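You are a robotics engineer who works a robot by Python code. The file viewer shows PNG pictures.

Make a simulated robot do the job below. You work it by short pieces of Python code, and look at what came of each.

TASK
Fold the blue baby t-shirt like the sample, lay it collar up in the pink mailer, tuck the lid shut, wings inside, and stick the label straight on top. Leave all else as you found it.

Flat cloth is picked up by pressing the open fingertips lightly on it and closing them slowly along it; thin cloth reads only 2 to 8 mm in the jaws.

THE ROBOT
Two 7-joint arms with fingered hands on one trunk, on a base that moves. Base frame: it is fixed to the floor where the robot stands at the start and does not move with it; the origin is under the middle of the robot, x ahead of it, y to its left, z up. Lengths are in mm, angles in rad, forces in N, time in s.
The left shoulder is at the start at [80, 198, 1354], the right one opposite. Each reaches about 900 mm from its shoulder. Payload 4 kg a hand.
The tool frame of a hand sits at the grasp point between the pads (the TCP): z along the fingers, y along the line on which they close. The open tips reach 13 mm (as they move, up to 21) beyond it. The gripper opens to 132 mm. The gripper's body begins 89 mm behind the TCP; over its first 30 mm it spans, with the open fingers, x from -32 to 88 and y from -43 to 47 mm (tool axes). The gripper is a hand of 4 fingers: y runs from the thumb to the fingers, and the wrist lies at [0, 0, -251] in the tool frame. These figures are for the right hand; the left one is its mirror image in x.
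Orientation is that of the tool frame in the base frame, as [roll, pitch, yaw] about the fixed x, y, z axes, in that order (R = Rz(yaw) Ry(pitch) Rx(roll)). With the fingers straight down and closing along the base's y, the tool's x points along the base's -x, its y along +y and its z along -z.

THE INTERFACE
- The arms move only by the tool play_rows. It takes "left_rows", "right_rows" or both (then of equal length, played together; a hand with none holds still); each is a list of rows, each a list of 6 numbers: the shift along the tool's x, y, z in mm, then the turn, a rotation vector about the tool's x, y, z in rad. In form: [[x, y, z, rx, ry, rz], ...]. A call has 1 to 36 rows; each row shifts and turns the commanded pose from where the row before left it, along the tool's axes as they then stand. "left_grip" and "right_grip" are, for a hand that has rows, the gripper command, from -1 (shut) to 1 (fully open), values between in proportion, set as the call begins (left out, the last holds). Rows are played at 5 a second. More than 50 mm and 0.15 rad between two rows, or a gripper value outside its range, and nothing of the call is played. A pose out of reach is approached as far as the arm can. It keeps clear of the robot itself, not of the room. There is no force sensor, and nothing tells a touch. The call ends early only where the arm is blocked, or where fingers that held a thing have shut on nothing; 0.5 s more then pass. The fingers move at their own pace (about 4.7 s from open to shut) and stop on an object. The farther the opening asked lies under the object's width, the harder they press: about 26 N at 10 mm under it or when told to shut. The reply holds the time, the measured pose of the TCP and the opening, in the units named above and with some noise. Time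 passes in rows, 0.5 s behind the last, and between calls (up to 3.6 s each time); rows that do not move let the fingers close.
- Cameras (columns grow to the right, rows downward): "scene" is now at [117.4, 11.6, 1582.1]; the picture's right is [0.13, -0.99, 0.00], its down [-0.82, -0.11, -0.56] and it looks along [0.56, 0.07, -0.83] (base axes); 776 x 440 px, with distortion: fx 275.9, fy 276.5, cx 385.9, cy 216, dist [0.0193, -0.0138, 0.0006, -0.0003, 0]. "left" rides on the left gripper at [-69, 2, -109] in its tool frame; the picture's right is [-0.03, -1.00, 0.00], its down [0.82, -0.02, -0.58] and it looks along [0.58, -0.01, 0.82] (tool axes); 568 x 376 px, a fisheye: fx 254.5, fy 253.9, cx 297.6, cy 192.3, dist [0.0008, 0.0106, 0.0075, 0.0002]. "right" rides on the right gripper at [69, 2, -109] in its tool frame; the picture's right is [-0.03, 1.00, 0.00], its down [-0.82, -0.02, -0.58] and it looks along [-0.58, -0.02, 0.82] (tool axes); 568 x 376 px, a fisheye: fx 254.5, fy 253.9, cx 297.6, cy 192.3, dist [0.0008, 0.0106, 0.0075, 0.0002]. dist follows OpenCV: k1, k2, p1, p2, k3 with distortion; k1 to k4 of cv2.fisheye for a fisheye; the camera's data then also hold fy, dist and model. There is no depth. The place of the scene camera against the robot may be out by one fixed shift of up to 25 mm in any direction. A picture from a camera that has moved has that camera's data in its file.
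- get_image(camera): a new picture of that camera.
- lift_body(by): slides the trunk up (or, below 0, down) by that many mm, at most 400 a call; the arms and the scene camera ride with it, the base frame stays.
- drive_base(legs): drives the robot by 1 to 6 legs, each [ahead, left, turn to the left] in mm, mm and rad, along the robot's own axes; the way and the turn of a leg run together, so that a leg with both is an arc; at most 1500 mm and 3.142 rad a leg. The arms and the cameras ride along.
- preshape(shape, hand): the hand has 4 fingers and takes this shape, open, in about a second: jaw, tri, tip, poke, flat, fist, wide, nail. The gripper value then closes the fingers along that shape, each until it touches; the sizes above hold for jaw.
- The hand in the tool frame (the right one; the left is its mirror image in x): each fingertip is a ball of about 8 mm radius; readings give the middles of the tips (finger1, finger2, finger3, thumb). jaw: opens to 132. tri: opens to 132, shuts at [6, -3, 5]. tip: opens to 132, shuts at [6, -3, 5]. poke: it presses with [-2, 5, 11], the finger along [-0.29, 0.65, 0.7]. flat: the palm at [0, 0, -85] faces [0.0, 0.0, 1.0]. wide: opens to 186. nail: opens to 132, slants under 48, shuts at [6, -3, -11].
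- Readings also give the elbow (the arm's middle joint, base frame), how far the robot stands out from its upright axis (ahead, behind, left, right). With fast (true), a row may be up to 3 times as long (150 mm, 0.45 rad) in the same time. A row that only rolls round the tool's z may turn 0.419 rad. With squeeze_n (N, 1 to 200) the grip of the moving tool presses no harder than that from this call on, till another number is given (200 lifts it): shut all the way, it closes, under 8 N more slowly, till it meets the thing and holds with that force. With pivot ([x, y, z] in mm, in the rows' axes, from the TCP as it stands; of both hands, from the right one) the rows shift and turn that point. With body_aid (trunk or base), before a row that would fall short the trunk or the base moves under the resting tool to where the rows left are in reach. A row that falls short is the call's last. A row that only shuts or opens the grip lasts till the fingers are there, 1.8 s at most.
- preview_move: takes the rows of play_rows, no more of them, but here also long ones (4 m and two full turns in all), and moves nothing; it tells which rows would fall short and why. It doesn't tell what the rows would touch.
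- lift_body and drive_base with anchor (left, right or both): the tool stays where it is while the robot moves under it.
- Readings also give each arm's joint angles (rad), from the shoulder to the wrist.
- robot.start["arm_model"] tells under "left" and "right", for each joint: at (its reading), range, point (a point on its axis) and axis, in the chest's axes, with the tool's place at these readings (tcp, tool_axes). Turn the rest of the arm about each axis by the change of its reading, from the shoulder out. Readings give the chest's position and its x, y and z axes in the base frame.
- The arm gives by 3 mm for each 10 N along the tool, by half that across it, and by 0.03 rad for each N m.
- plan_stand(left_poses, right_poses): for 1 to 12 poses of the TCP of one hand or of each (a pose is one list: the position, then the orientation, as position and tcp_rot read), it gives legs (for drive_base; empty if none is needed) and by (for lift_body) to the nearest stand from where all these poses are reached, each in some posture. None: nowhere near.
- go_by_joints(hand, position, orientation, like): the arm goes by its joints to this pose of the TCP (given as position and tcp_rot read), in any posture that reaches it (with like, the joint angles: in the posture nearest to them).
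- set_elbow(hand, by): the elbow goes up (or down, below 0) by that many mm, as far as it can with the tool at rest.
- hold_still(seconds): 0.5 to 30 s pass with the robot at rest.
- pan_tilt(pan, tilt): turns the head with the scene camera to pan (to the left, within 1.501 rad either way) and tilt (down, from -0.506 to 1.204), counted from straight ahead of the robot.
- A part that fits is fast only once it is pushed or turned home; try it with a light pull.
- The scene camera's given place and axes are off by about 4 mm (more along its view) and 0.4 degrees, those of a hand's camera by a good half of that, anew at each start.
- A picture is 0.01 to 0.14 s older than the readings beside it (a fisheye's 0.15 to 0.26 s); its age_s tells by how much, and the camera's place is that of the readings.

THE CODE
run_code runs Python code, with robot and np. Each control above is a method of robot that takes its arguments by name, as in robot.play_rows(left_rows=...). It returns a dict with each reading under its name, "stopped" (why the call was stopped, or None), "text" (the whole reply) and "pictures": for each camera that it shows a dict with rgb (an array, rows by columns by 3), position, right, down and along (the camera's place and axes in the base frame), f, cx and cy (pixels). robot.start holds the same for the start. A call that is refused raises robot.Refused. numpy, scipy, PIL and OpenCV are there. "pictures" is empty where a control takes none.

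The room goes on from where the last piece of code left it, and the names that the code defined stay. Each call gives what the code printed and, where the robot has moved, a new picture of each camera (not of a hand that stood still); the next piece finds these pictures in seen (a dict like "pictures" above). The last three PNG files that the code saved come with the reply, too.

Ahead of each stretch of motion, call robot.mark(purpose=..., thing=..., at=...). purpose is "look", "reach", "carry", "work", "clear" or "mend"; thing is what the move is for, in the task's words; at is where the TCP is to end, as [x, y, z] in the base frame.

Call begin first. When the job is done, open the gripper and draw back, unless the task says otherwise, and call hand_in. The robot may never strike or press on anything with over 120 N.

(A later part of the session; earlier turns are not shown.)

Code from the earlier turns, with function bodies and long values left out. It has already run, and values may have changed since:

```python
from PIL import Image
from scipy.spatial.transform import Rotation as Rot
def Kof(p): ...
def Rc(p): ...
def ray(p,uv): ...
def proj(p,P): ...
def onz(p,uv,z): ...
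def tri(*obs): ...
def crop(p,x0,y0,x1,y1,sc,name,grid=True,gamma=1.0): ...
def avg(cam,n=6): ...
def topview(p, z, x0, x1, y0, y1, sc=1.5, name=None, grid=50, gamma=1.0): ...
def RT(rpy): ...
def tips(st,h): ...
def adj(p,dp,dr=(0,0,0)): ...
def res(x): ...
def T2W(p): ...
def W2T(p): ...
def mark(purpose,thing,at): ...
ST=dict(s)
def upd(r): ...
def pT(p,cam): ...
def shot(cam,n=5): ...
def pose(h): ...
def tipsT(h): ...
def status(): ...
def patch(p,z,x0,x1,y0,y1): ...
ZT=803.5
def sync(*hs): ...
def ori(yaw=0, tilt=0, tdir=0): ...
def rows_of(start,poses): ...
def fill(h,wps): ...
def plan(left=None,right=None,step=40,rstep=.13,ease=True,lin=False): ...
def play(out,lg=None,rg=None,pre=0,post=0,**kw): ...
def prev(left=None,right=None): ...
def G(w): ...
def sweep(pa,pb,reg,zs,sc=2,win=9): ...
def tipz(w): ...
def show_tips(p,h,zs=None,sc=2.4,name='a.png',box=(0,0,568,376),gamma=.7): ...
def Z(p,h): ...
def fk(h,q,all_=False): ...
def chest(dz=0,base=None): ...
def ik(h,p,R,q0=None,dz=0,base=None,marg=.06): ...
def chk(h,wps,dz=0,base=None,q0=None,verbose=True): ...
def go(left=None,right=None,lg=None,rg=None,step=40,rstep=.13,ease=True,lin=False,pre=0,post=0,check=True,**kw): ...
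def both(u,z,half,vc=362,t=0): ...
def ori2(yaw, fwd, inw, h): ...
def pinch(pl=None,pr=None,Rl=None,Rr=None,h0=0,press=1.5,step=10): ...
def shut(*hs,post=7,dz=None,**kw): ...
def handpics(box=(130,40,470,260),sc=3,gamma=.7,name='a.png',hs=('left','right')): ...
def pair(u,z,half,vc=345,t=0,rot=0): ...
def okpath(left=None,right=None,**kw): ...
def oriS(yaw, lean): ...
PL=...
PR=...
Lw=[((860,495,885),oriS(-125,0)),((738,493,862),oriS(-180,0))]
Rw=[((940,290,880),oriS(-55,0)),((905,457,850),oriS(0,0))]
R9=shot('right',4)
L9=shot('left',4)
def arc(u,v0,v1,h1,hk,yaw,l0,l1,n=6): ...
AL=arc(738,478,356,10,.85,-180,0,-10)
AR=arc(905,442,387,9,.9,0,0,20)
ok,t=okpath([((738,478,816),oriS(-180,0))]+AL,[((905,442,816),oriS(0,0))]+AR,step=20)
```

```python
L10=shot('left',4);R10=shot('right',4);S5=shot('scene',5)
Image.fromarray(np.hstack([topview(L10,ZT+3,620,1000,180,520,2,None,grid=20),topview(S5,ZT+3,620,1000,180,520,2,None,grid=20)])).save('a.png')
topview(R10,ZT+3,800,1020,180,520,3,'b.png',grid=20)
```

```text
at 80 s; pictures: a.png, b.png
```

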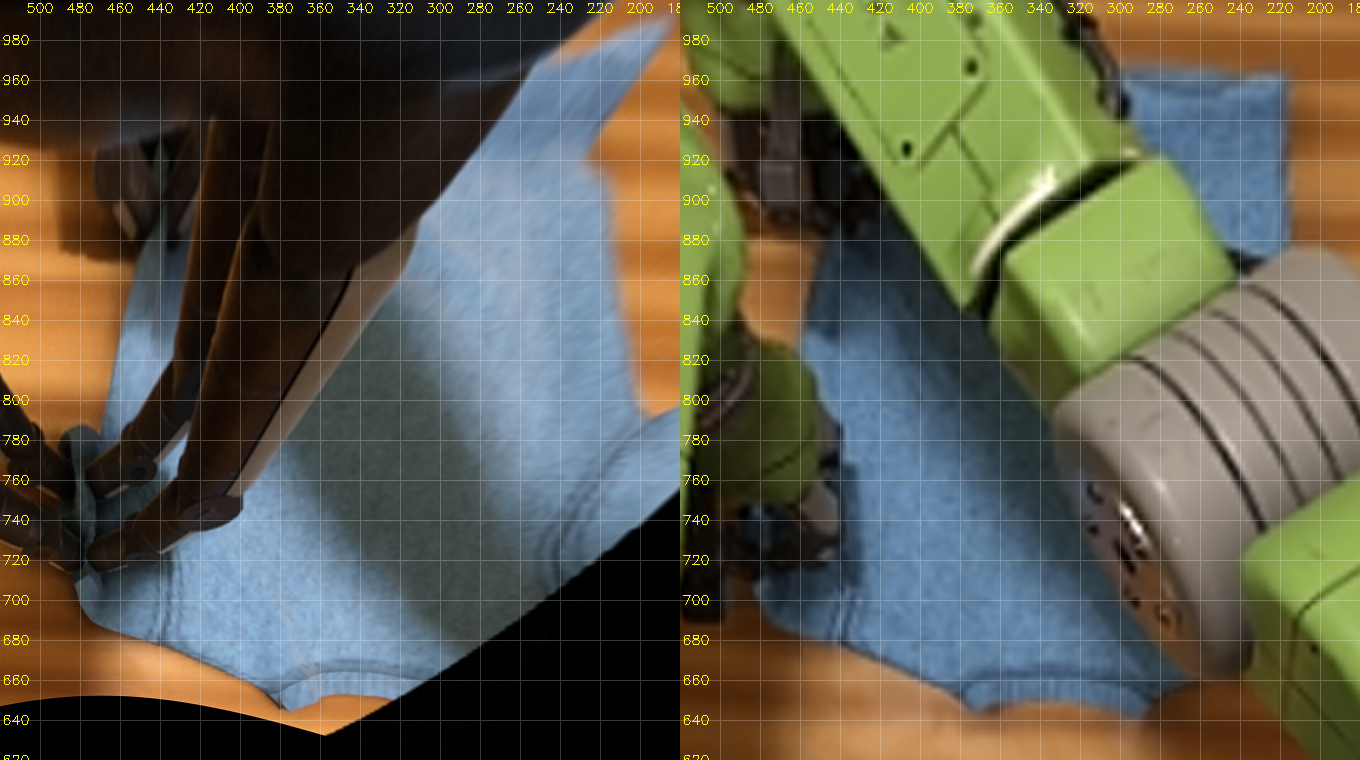

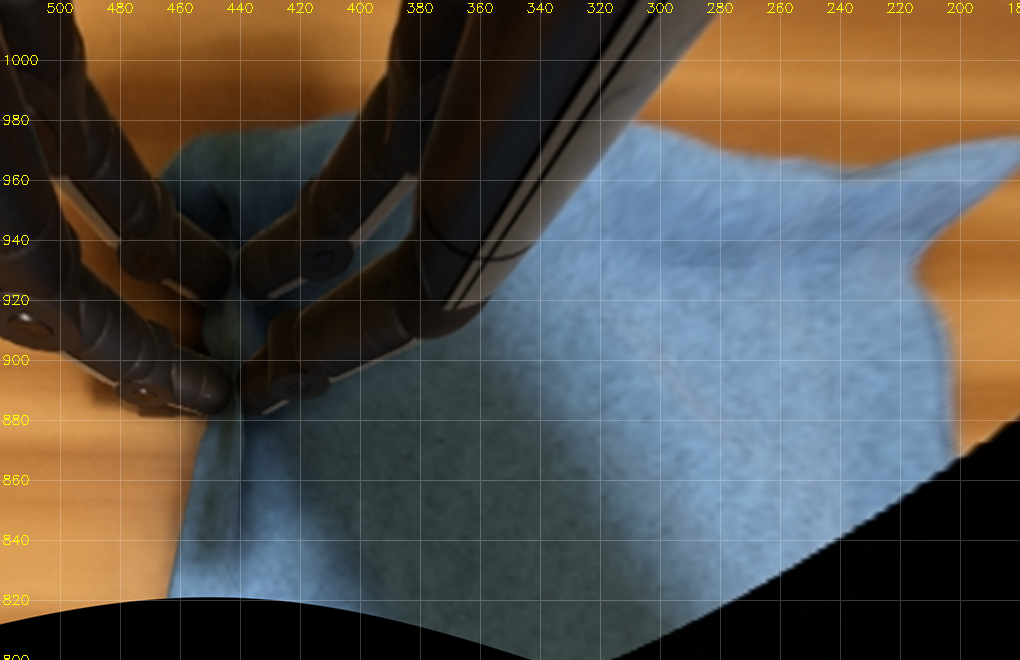

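```python
mark('work','left side of the blue baby t-shirt',AR[-1][0])
go(left=AL,right=AR,step=12)
L10=shot('left',4);R10=shot('right',4);S5=shot('scene',5)
Image.fromarray(np.hstack([topview(L10,ZT+8,620,1000,220,500,2.4,None,grid=20,gamma=.7),topview(R10,ZT+8,620,1000,220,500,2.4,None,grid=20,gamma=.7)])).save('a.png')
Image.fromarray(np.vstack([crop(p,130,0,470,270,2.6,None,gamma=.6) for p in(L10,R10)])).save('b.png')
```

```text
left [739.  356.6 826.2] err [ 1.   0.6 -0.3] rot err 0.005 w 0.0
right [906.5 387.1 824.8] err [ 1.5  0.1 -0.7] rot err 0.006 w 0.0
at 86 s; pictures: scene, right, left, a.png, b.png
```

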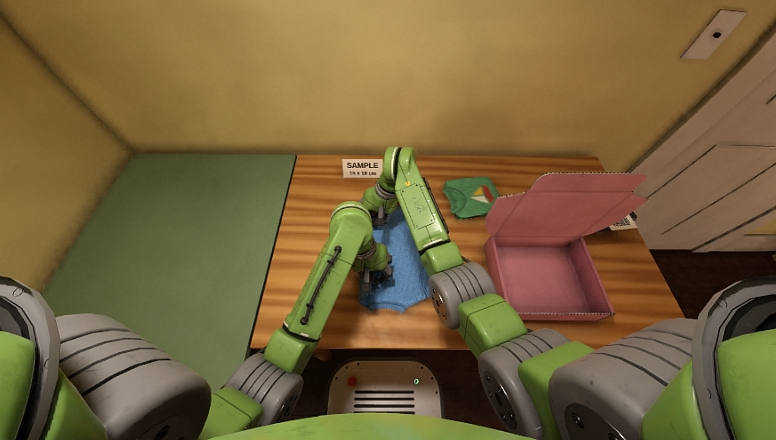

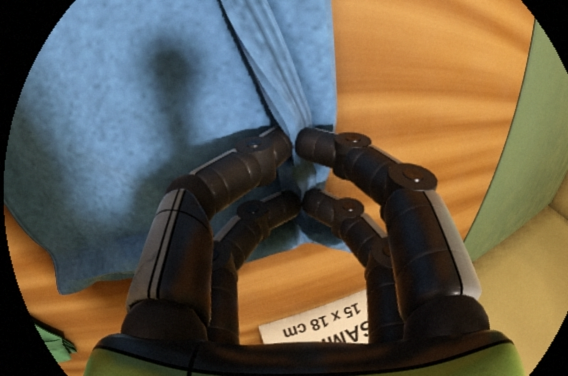

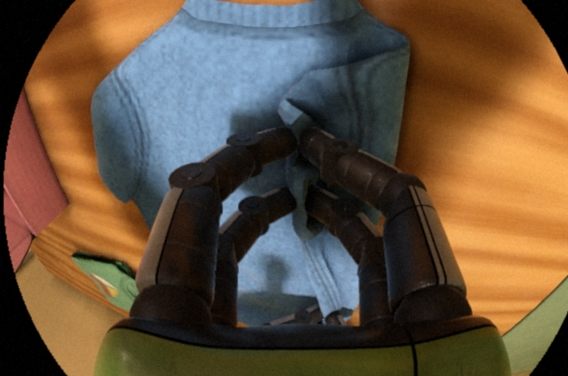

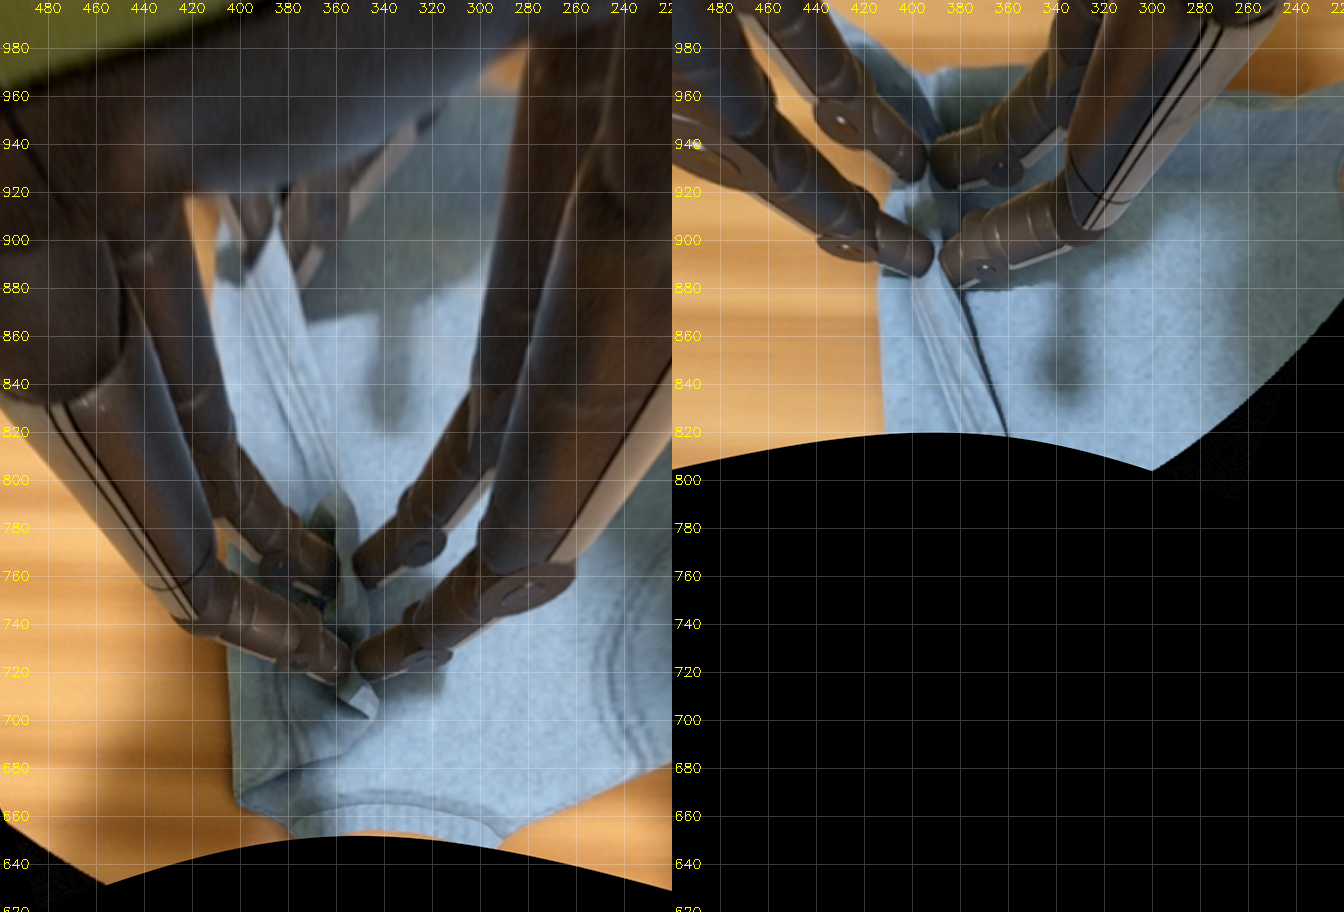

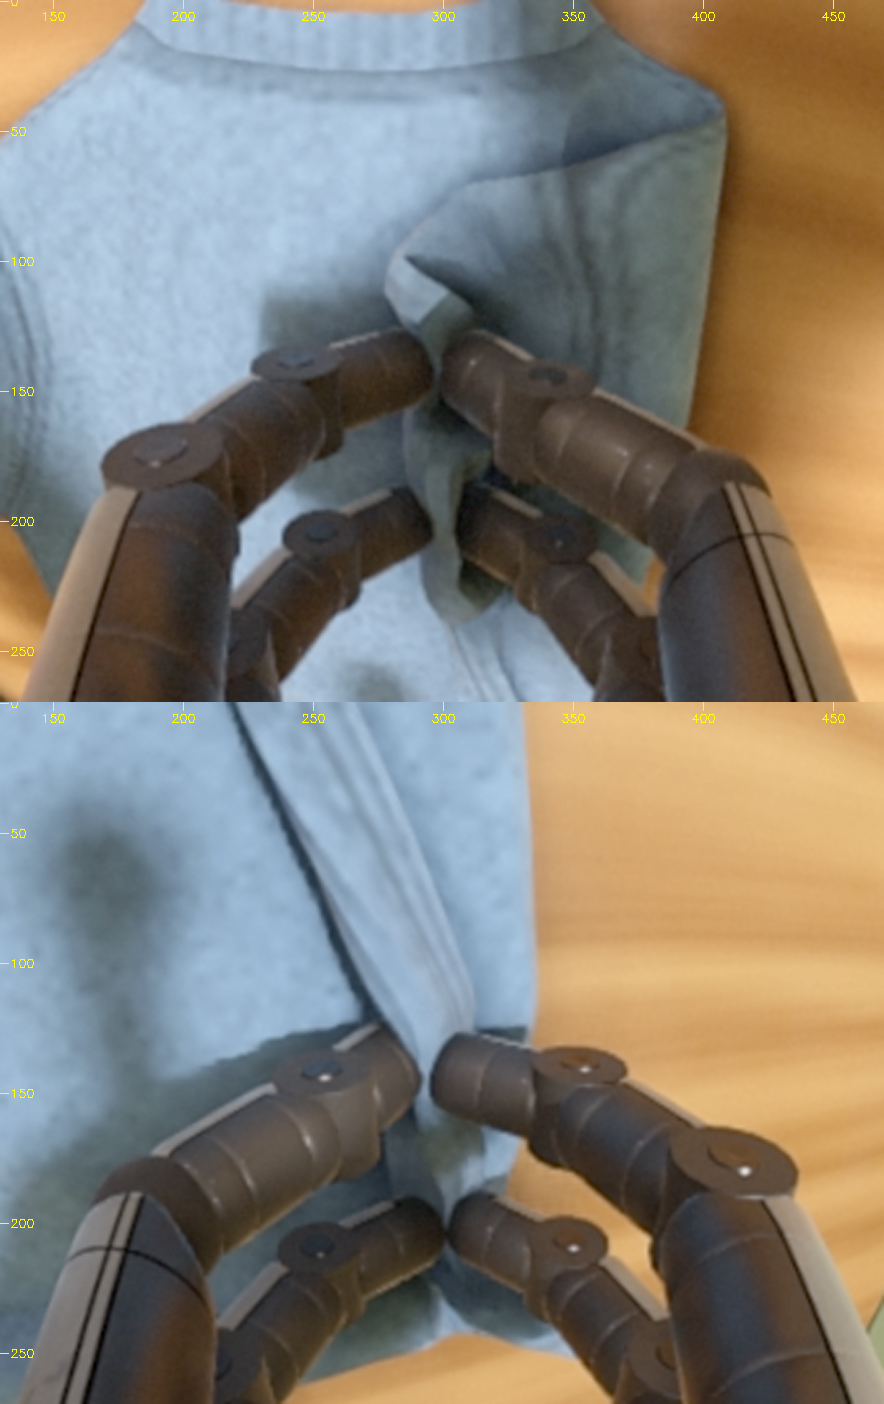

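```python
mark('clear','left side of the blue baby t-shirt',(905,375,880))
go(left=[(738,358,824)],right=[(905,385,825)],lg=G(30),rg=G(30),ease=False,post=7,check=False)
go(left=[((738,352,850),oriS(-180,-10)),((738,352,885),oriS(-180,-10))],right=[((905,372,845),oriS(0,18)),((905,365,880),oriS(0,10))],step=15)
L10=shot('left',4);R10=shot('right',4);S5=shot('scene',5)
Image.fromarray(np.hstack([topview(L10,ZT+8,620,1000,220,500,2.4,None,grid=20,gamma=.7),topview(R10,ZT+8,620,1000,220,500,2.4,None,grid=20,gamma=.7)])).save('a.png')
Image.fromarray(np.vstack([crop(p,130,0,470,270,2.6,None,gamma=.6) for p in(L10,R10)])).save('b.png')
```

```text
left [738.8 358.5 823.7] err [ 0.8  0.5 -0.3] rot err 0.005 w 21.9
right [906.4 384.9 824.4] err [ 1.4 -0.1 -0.6] rot err 0.006 w 24.0
left [738.8 352.4 884.6] err [ 0.8  0.4 -0.4] rot err 0.005 w 31.3
right [906.4 365.  879.3] err [ 1.4  0.  -0.7] rot err 0.000 w 28.6
at 90 s; pictures: scene, right, left, a.png, b.png
```

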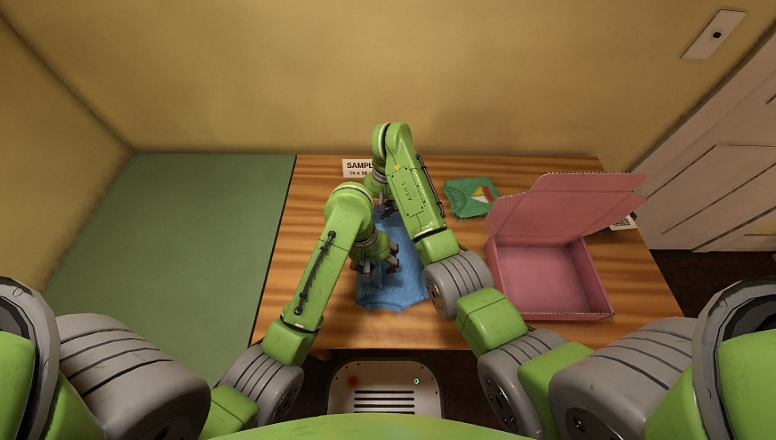

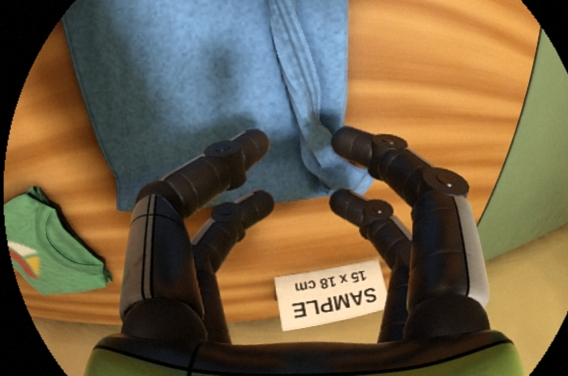

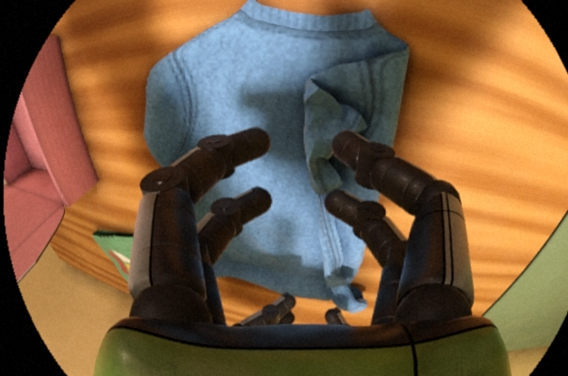

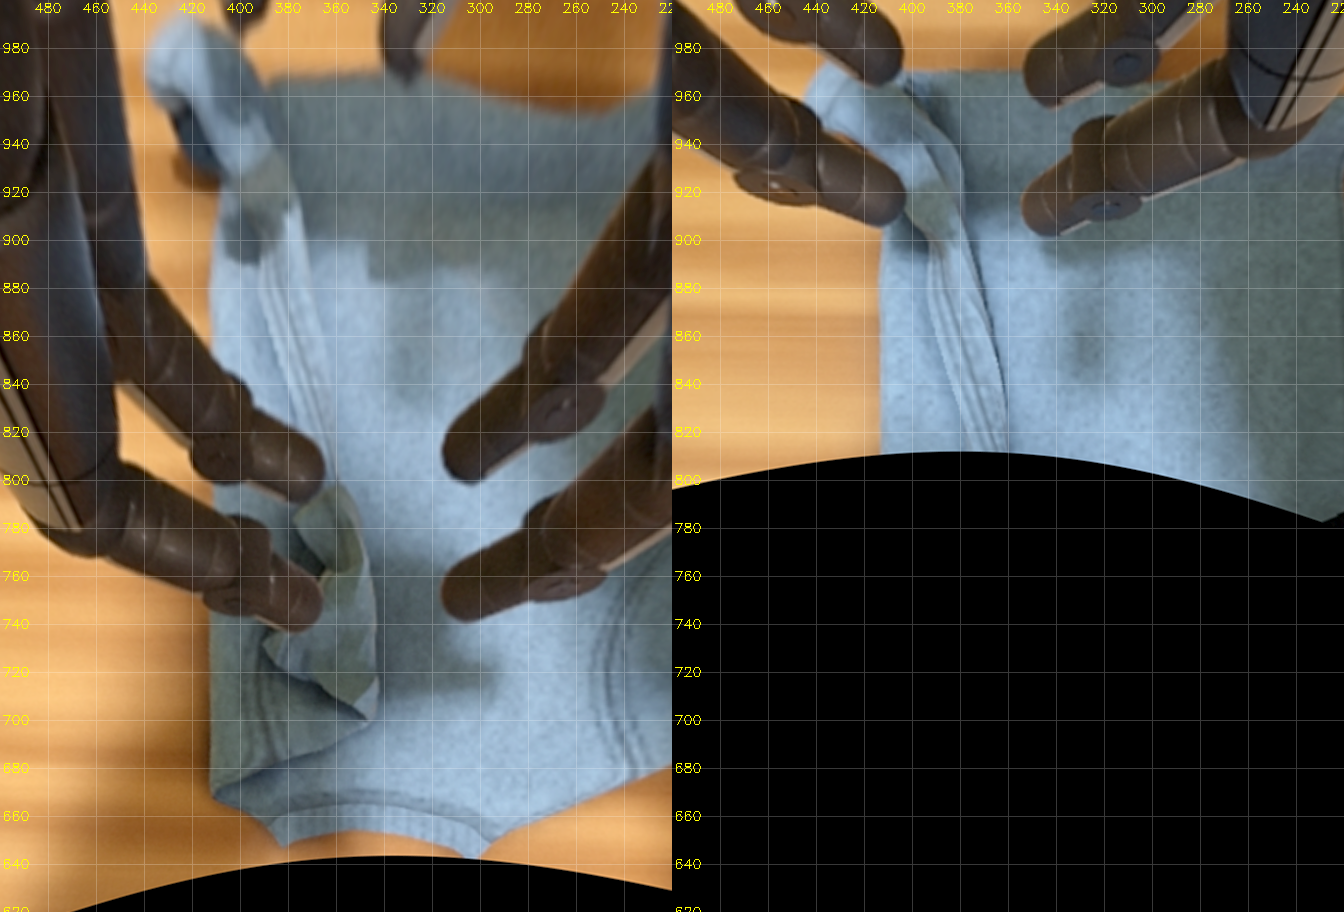

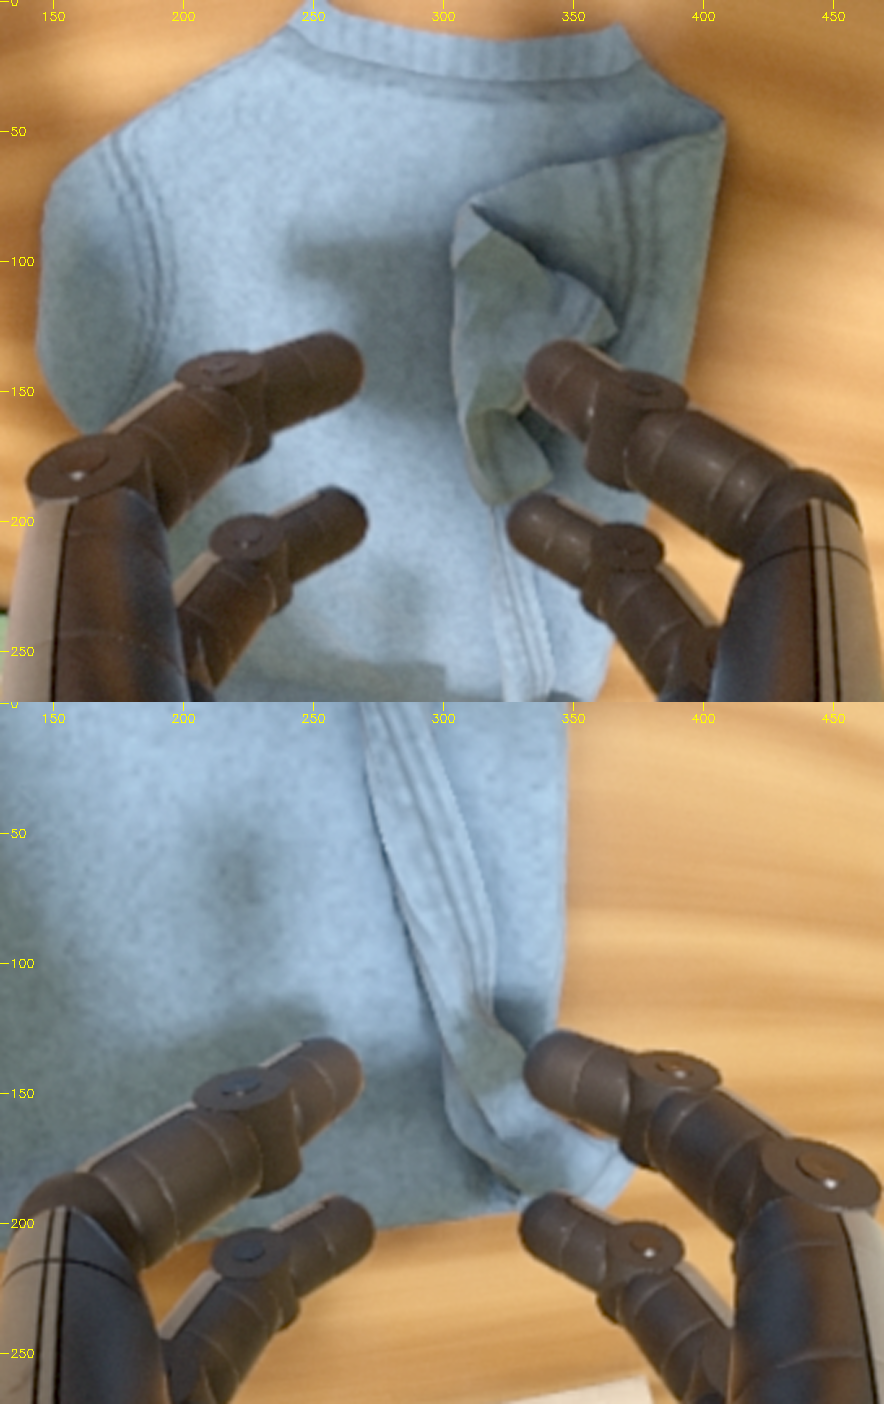

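```python
mark('work','hem corner of the blue baby t-shirt',(945,335,820))
go(left=[((740,400,890),oriS(-180,-10)),((745,440,890),oriS(-180,-10))],right=[((930,395,878),oriS(0,5)),((944,410,858),oriS(0,0))],rg=G(70),step=10,post=1)
R11=shot('right',4)
go(right=[(944,411,824)],step=14)
R12=shot('right',4)
Image.fromarray(np.vstack([crop(p,130,60,470,270,3.2,None,gamma=.6) for p in(R11,R12)])).save('b.png')
```

```text
left [745.7 440.4 888.8] err [ 0.7  0.4 -1.2] rot err 0.006 w 31.3
right [945.7 410.  857.3] err [ 1.7  0.  -0.7] rot err 0.004 w 69.4
right [946.3 411.  823.5] err [ 2.3 -0.  -0.5] rot err 0.004 w 69.7
at 94 s; pictures: scene, right, left, b.png
```

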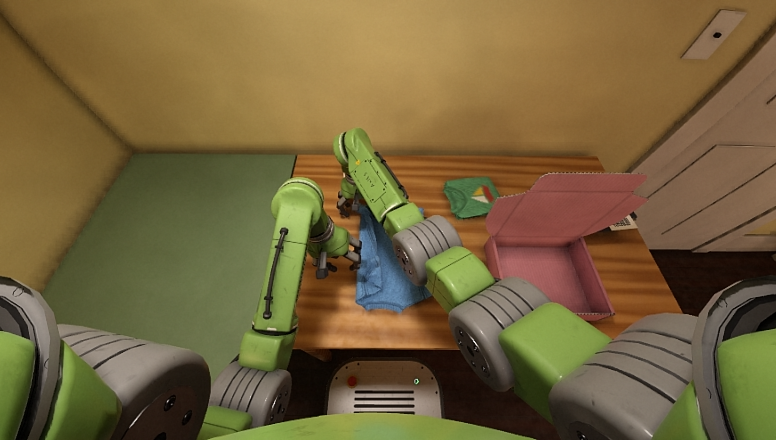

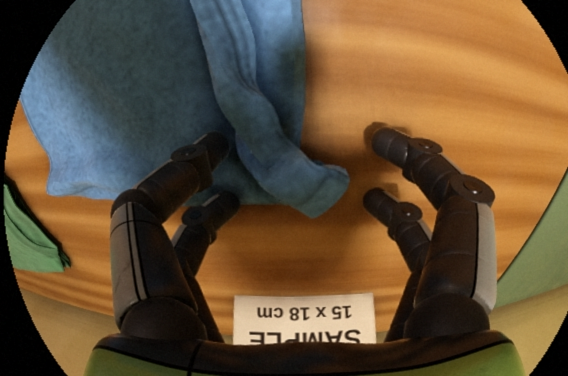

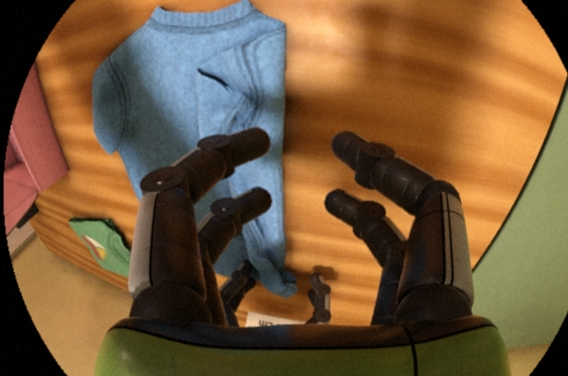

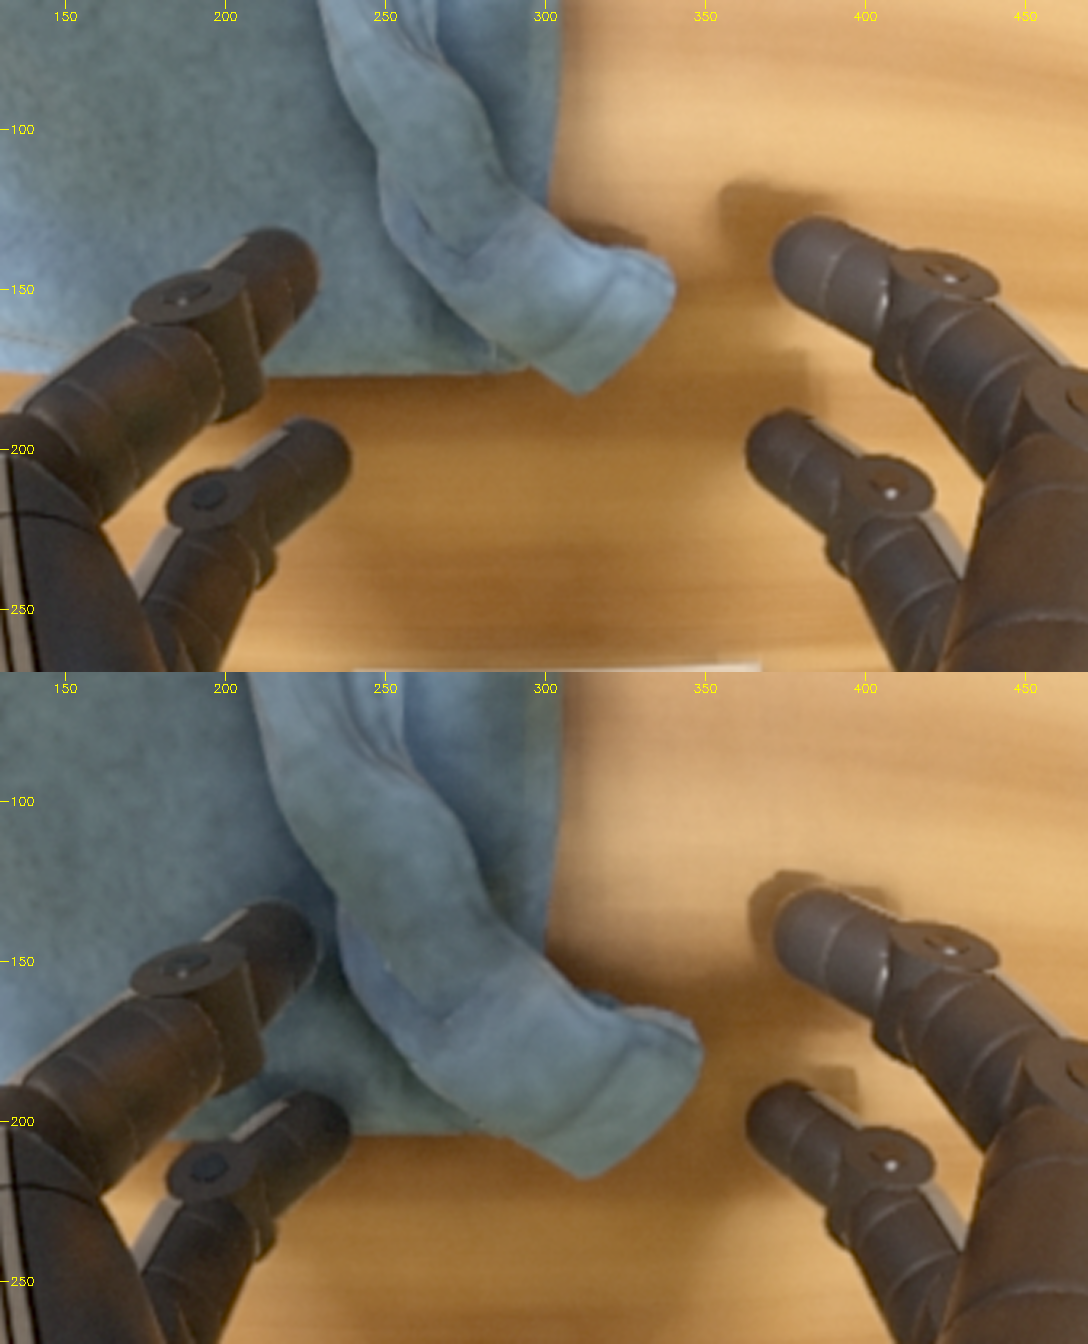

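```python
L12=shot('left',5)
print(tri((R11,(341,150)),(R12,(349.5,178))),tri((R11,(310,183)),(R12,(312,218))),tri((R11,(270,141)),(R12,(267,167))),tri((R11,(263,88)),(R12,(257,93))))
crop(L12,215,225,345,325,9,'a.png',gamma=.6)
print(proj(L12,[tri((R11,(341,150)),(R12,(349.5,178)))[0],tri((R11,(310,183)),(R12,(312,218)))[0]]))
```

```text
(array([944.2, 436.7, 826.1]), [0.3821521747731214, 0.4614847512868803]) (array([962.8, 417.4, 834.3]), [0.5981841852433212, 0.727771941387646]) (array([940.3, 394. , 819.5]), [2.1311044785483717, 2.62587656471175]) (array([934. , 371. , 678.4]), [0.6851302342020394, 0.732148108918413])
[[299.5 289.9]
 [282.8 300.3]]
at 94 s; pictures: a.png
```

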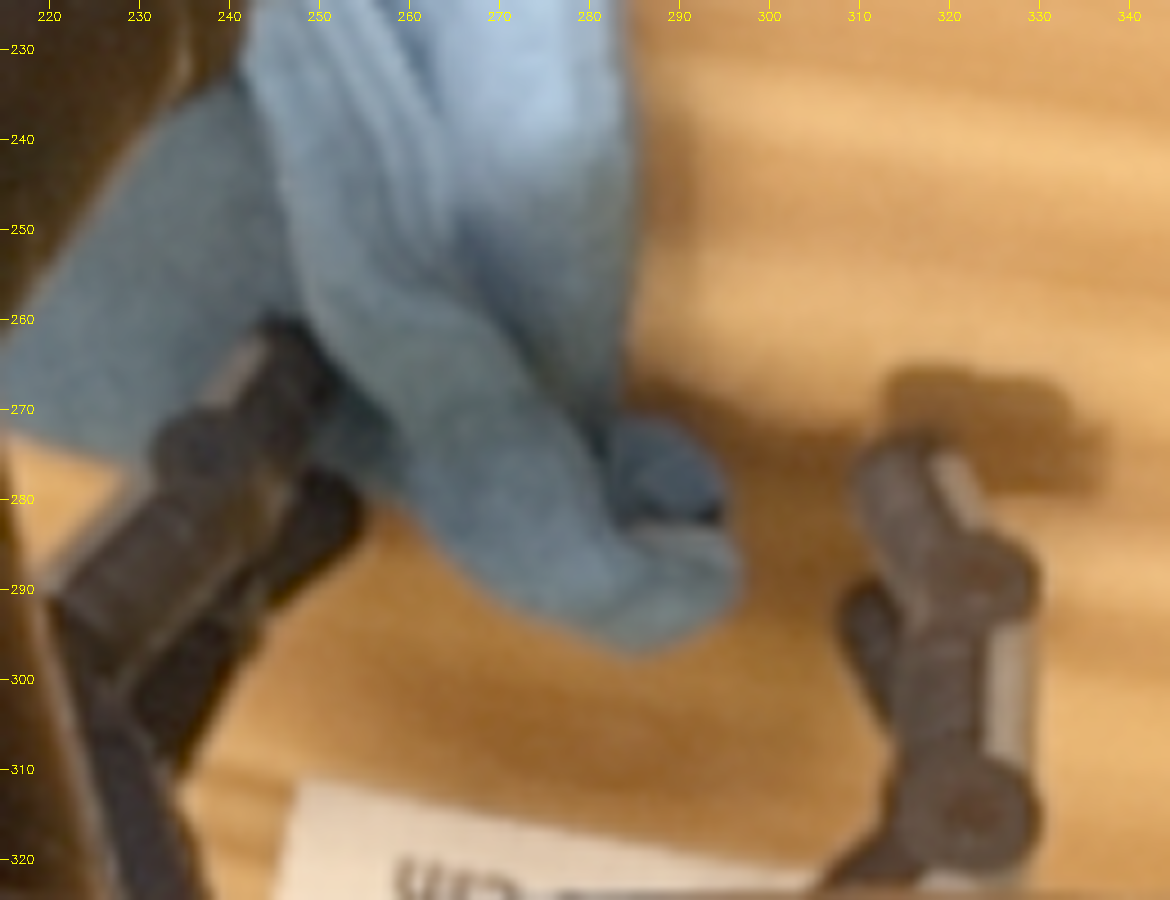

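```python
mark('work','hem corner of the blue baby t-shirt',(930,341,819))
go(left=[(745,440,890),(745,440,890),(745,440,890),(745,440,890),(745,440,890)],right=[(930,409,831),(930,380,835),(930,356,828),(930,344,821),(930,341,817)],step=9)
go(right=[(930,343,835),(925,350,865)],step=15)
L12=shot('left',4);R12=shot('right',4)
Image.fromarray(np.hstack([topview(L12,ZT+8,620,1000,220,500,2.4,None,grid=20,gamma=.7),topview(R12,ZT+8,620,1000,220,500,2.4,None,grid=20,gamma=.7)])).save('a.png')
crop(R12,180,30,480,250,4,'b.png',gamma=.6)
```

```text
left [745.4 440.9 889.4] err [ 0.4  0.9 -0.6] rot err 0.005 w 31.3
right [931.8 341.7 818.1] err [1.8 0.7 1.1] rot err 0.009 w 70.2
right [926.9 350.2 864.8] err [ 1.9  0.2 -0.2] rot err 0.004 w 69.7
at 98 s; pictures: scene, right, a.png, b.png
```

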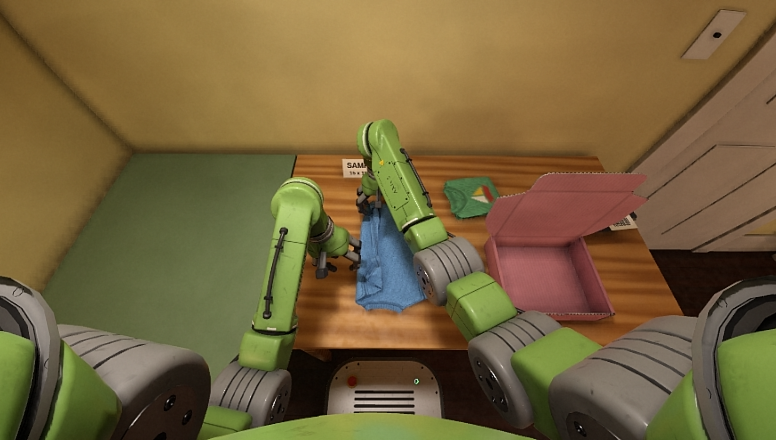

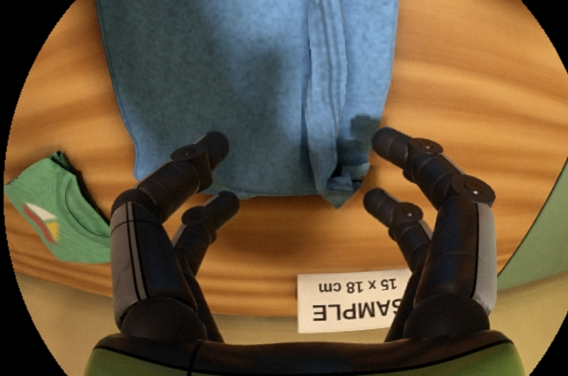

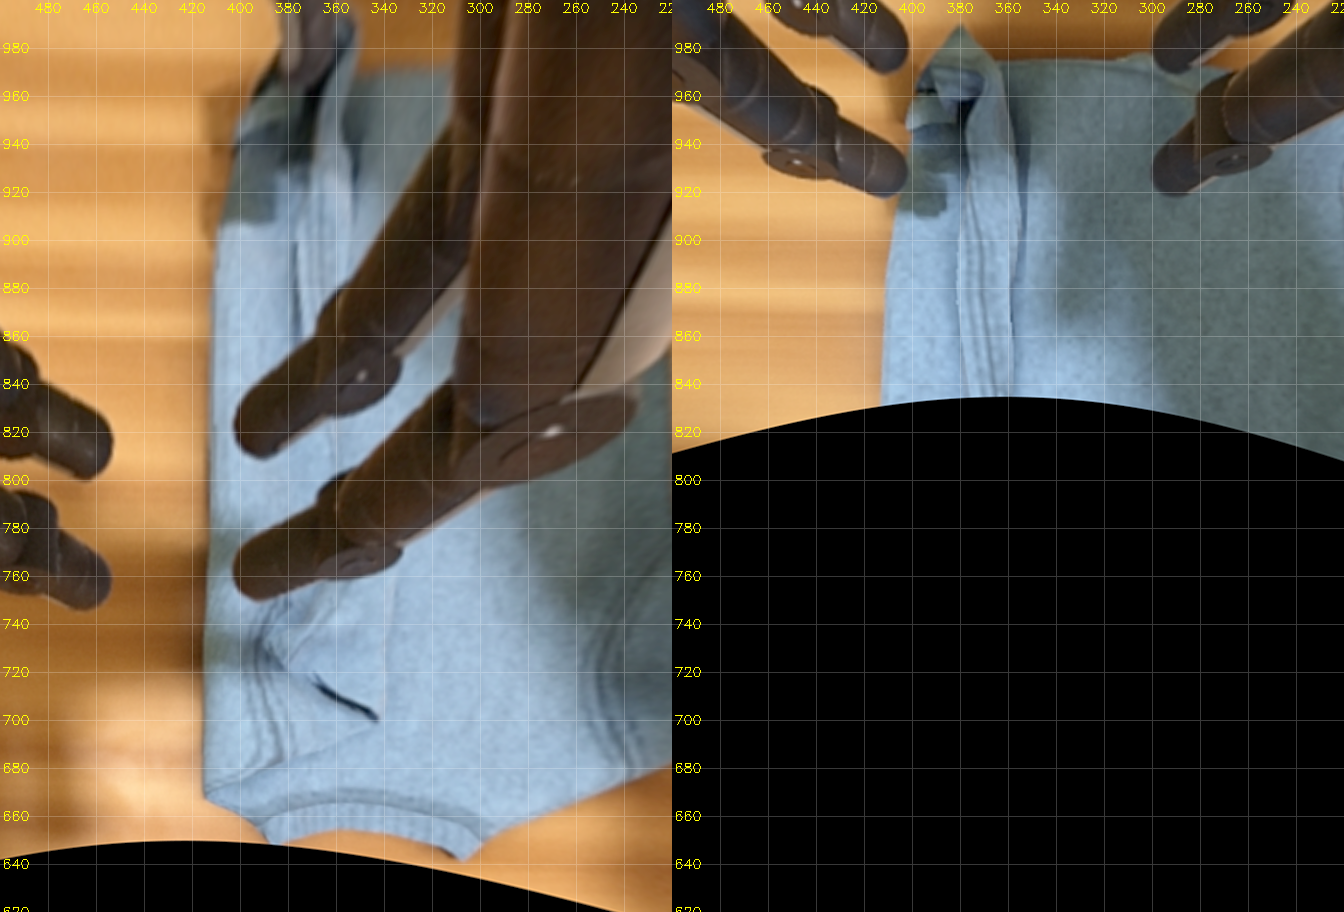

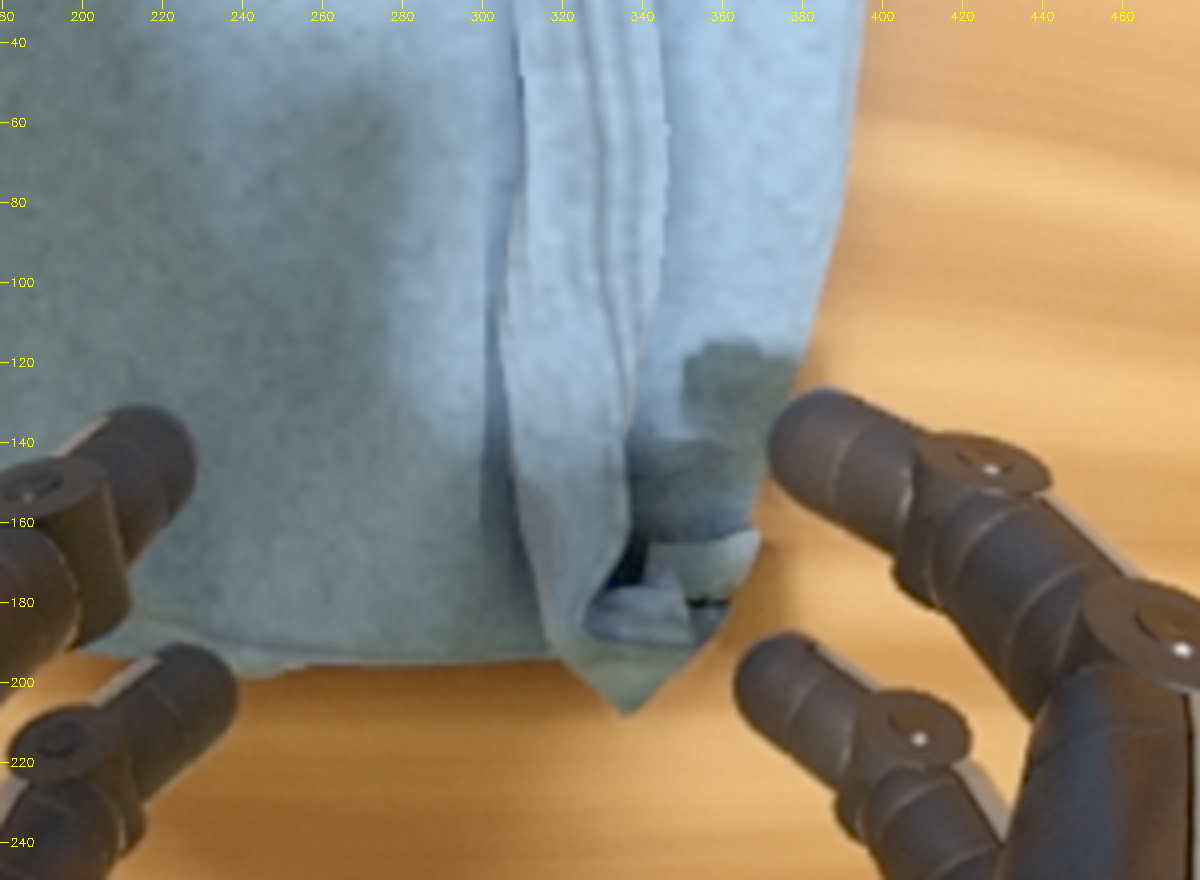

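```python
mark('reach','right side of the blue baby t-shirt',(738,200,865))
go(right=[(880,290,885),((738,200,868),oriS(0,0))],rg=G(30),step=30)
S6=shot('scene',10);R13=shot('right',5)
Image.fromarray(np.hstack([topview(S6,ZT+4,620,1000,160,440,2.4,None,grid=20),topview(R13,ZT+4,620,1000,160,440,2.4,None,grid=20,gamma=.7)])).save('a.png')
show_tips(R13,'right',box=(150,0,500,300),sc=3.2,name='b.png')
```

```text
right [739.2 200.1 867.8] err [ 1.2  0.1 -0.2] rot err 0.003 w 30.0
at 100 s; pictures: scene, right, a.png, b.png
```

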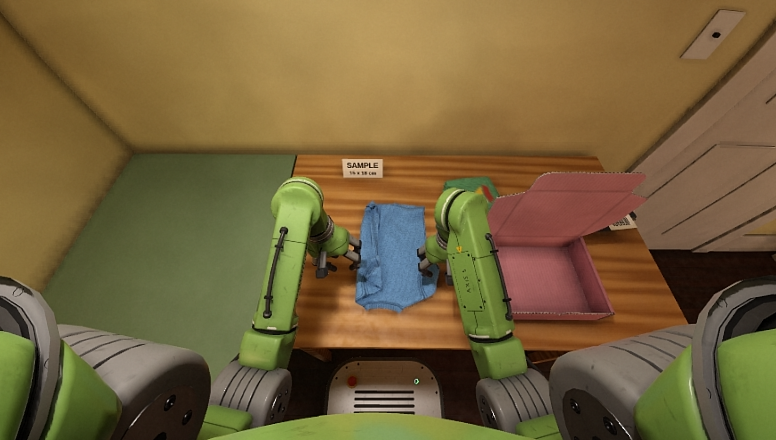

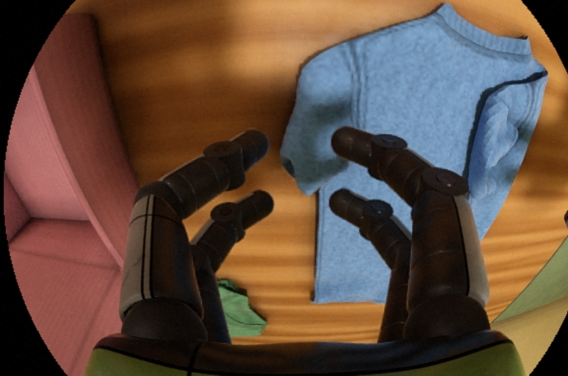

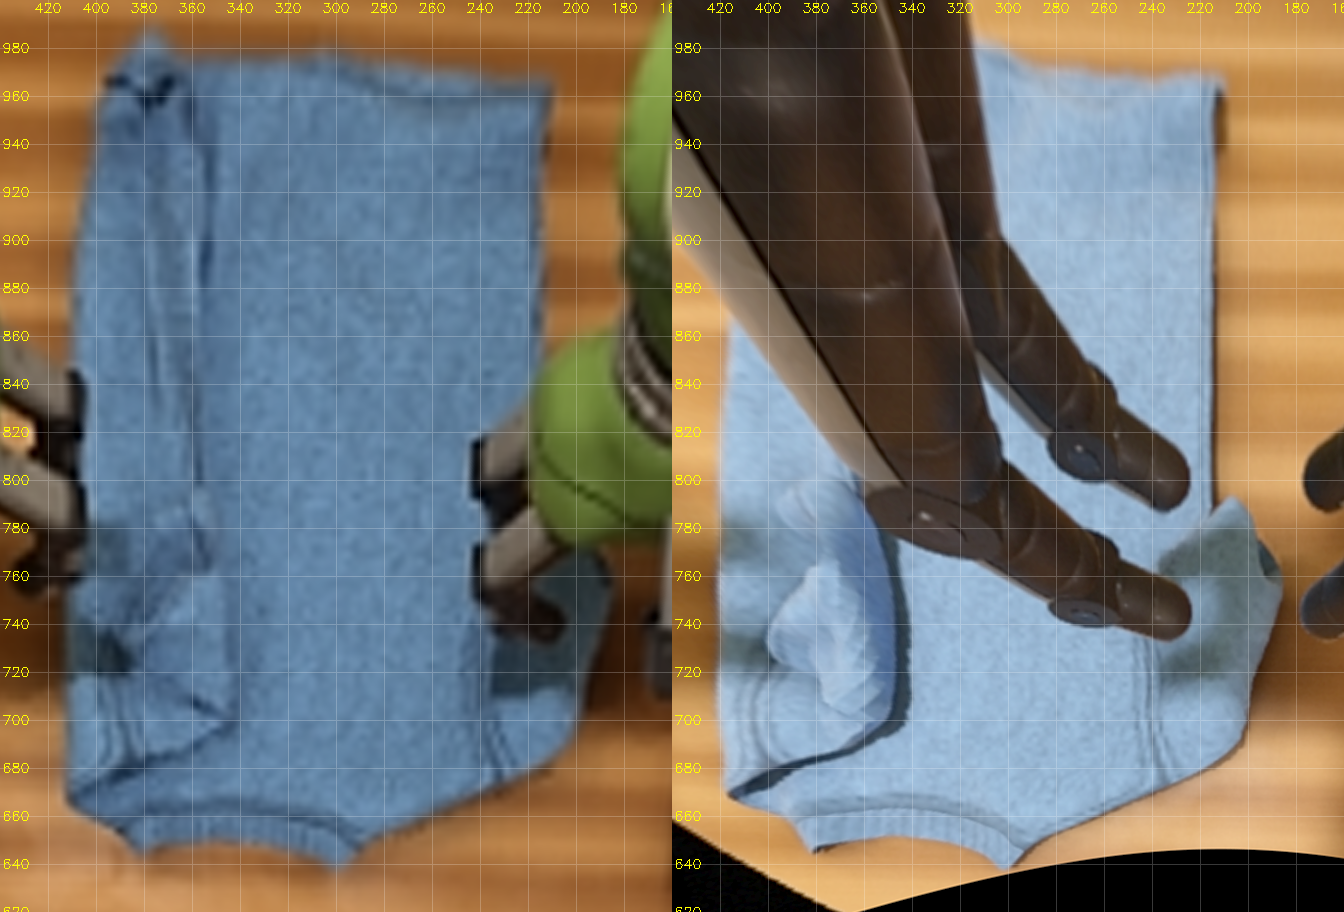

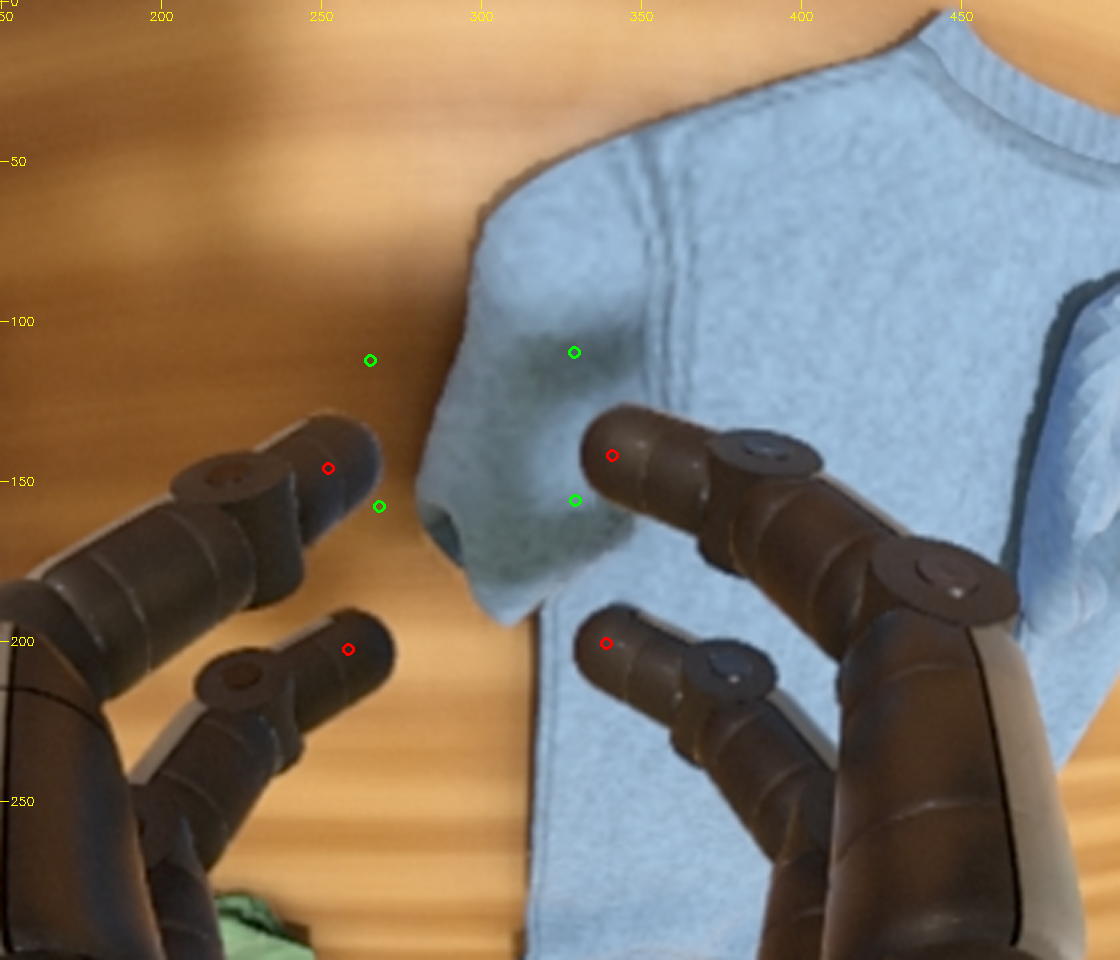

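```python
mark('reach','right side of the blue baby t-shirt',(933,226,850))
go(left=[((850,370,890),oriS(-180,-5)),((933,226,852),oriS(-180,0))],lg=G(29),step=30)
L13=shot('left',5)
show_tips(L13,'left',box=(150,0,450,260),sc=3.6,name='b.png')
AL=arc(933,240,292,8,.9,-180,0,-20); AR=arc(736,215,286,10,.9,0,0,10)
print(okpath([((933,240,816),oriS(-180,0))]+AL,[((736,215,816),oriS(0,0))]+AR,step=20)[1][:200])
```

```text
left [934.9 226.4 851.7] err [ 1.9  0.4 -0.3] rot err 0.004 w 28.6
every row is in reach
left fingertips at the last pose, as now bent (base frame): [[939.0, 174.0, 827.0], [975.0, 170.0, 827.0], [979.0, 212.0, 812.0], [943.0, 215.0, 812.0]]
right fingertips at the l
at 104 s; pictures: scene, left, b.png
```

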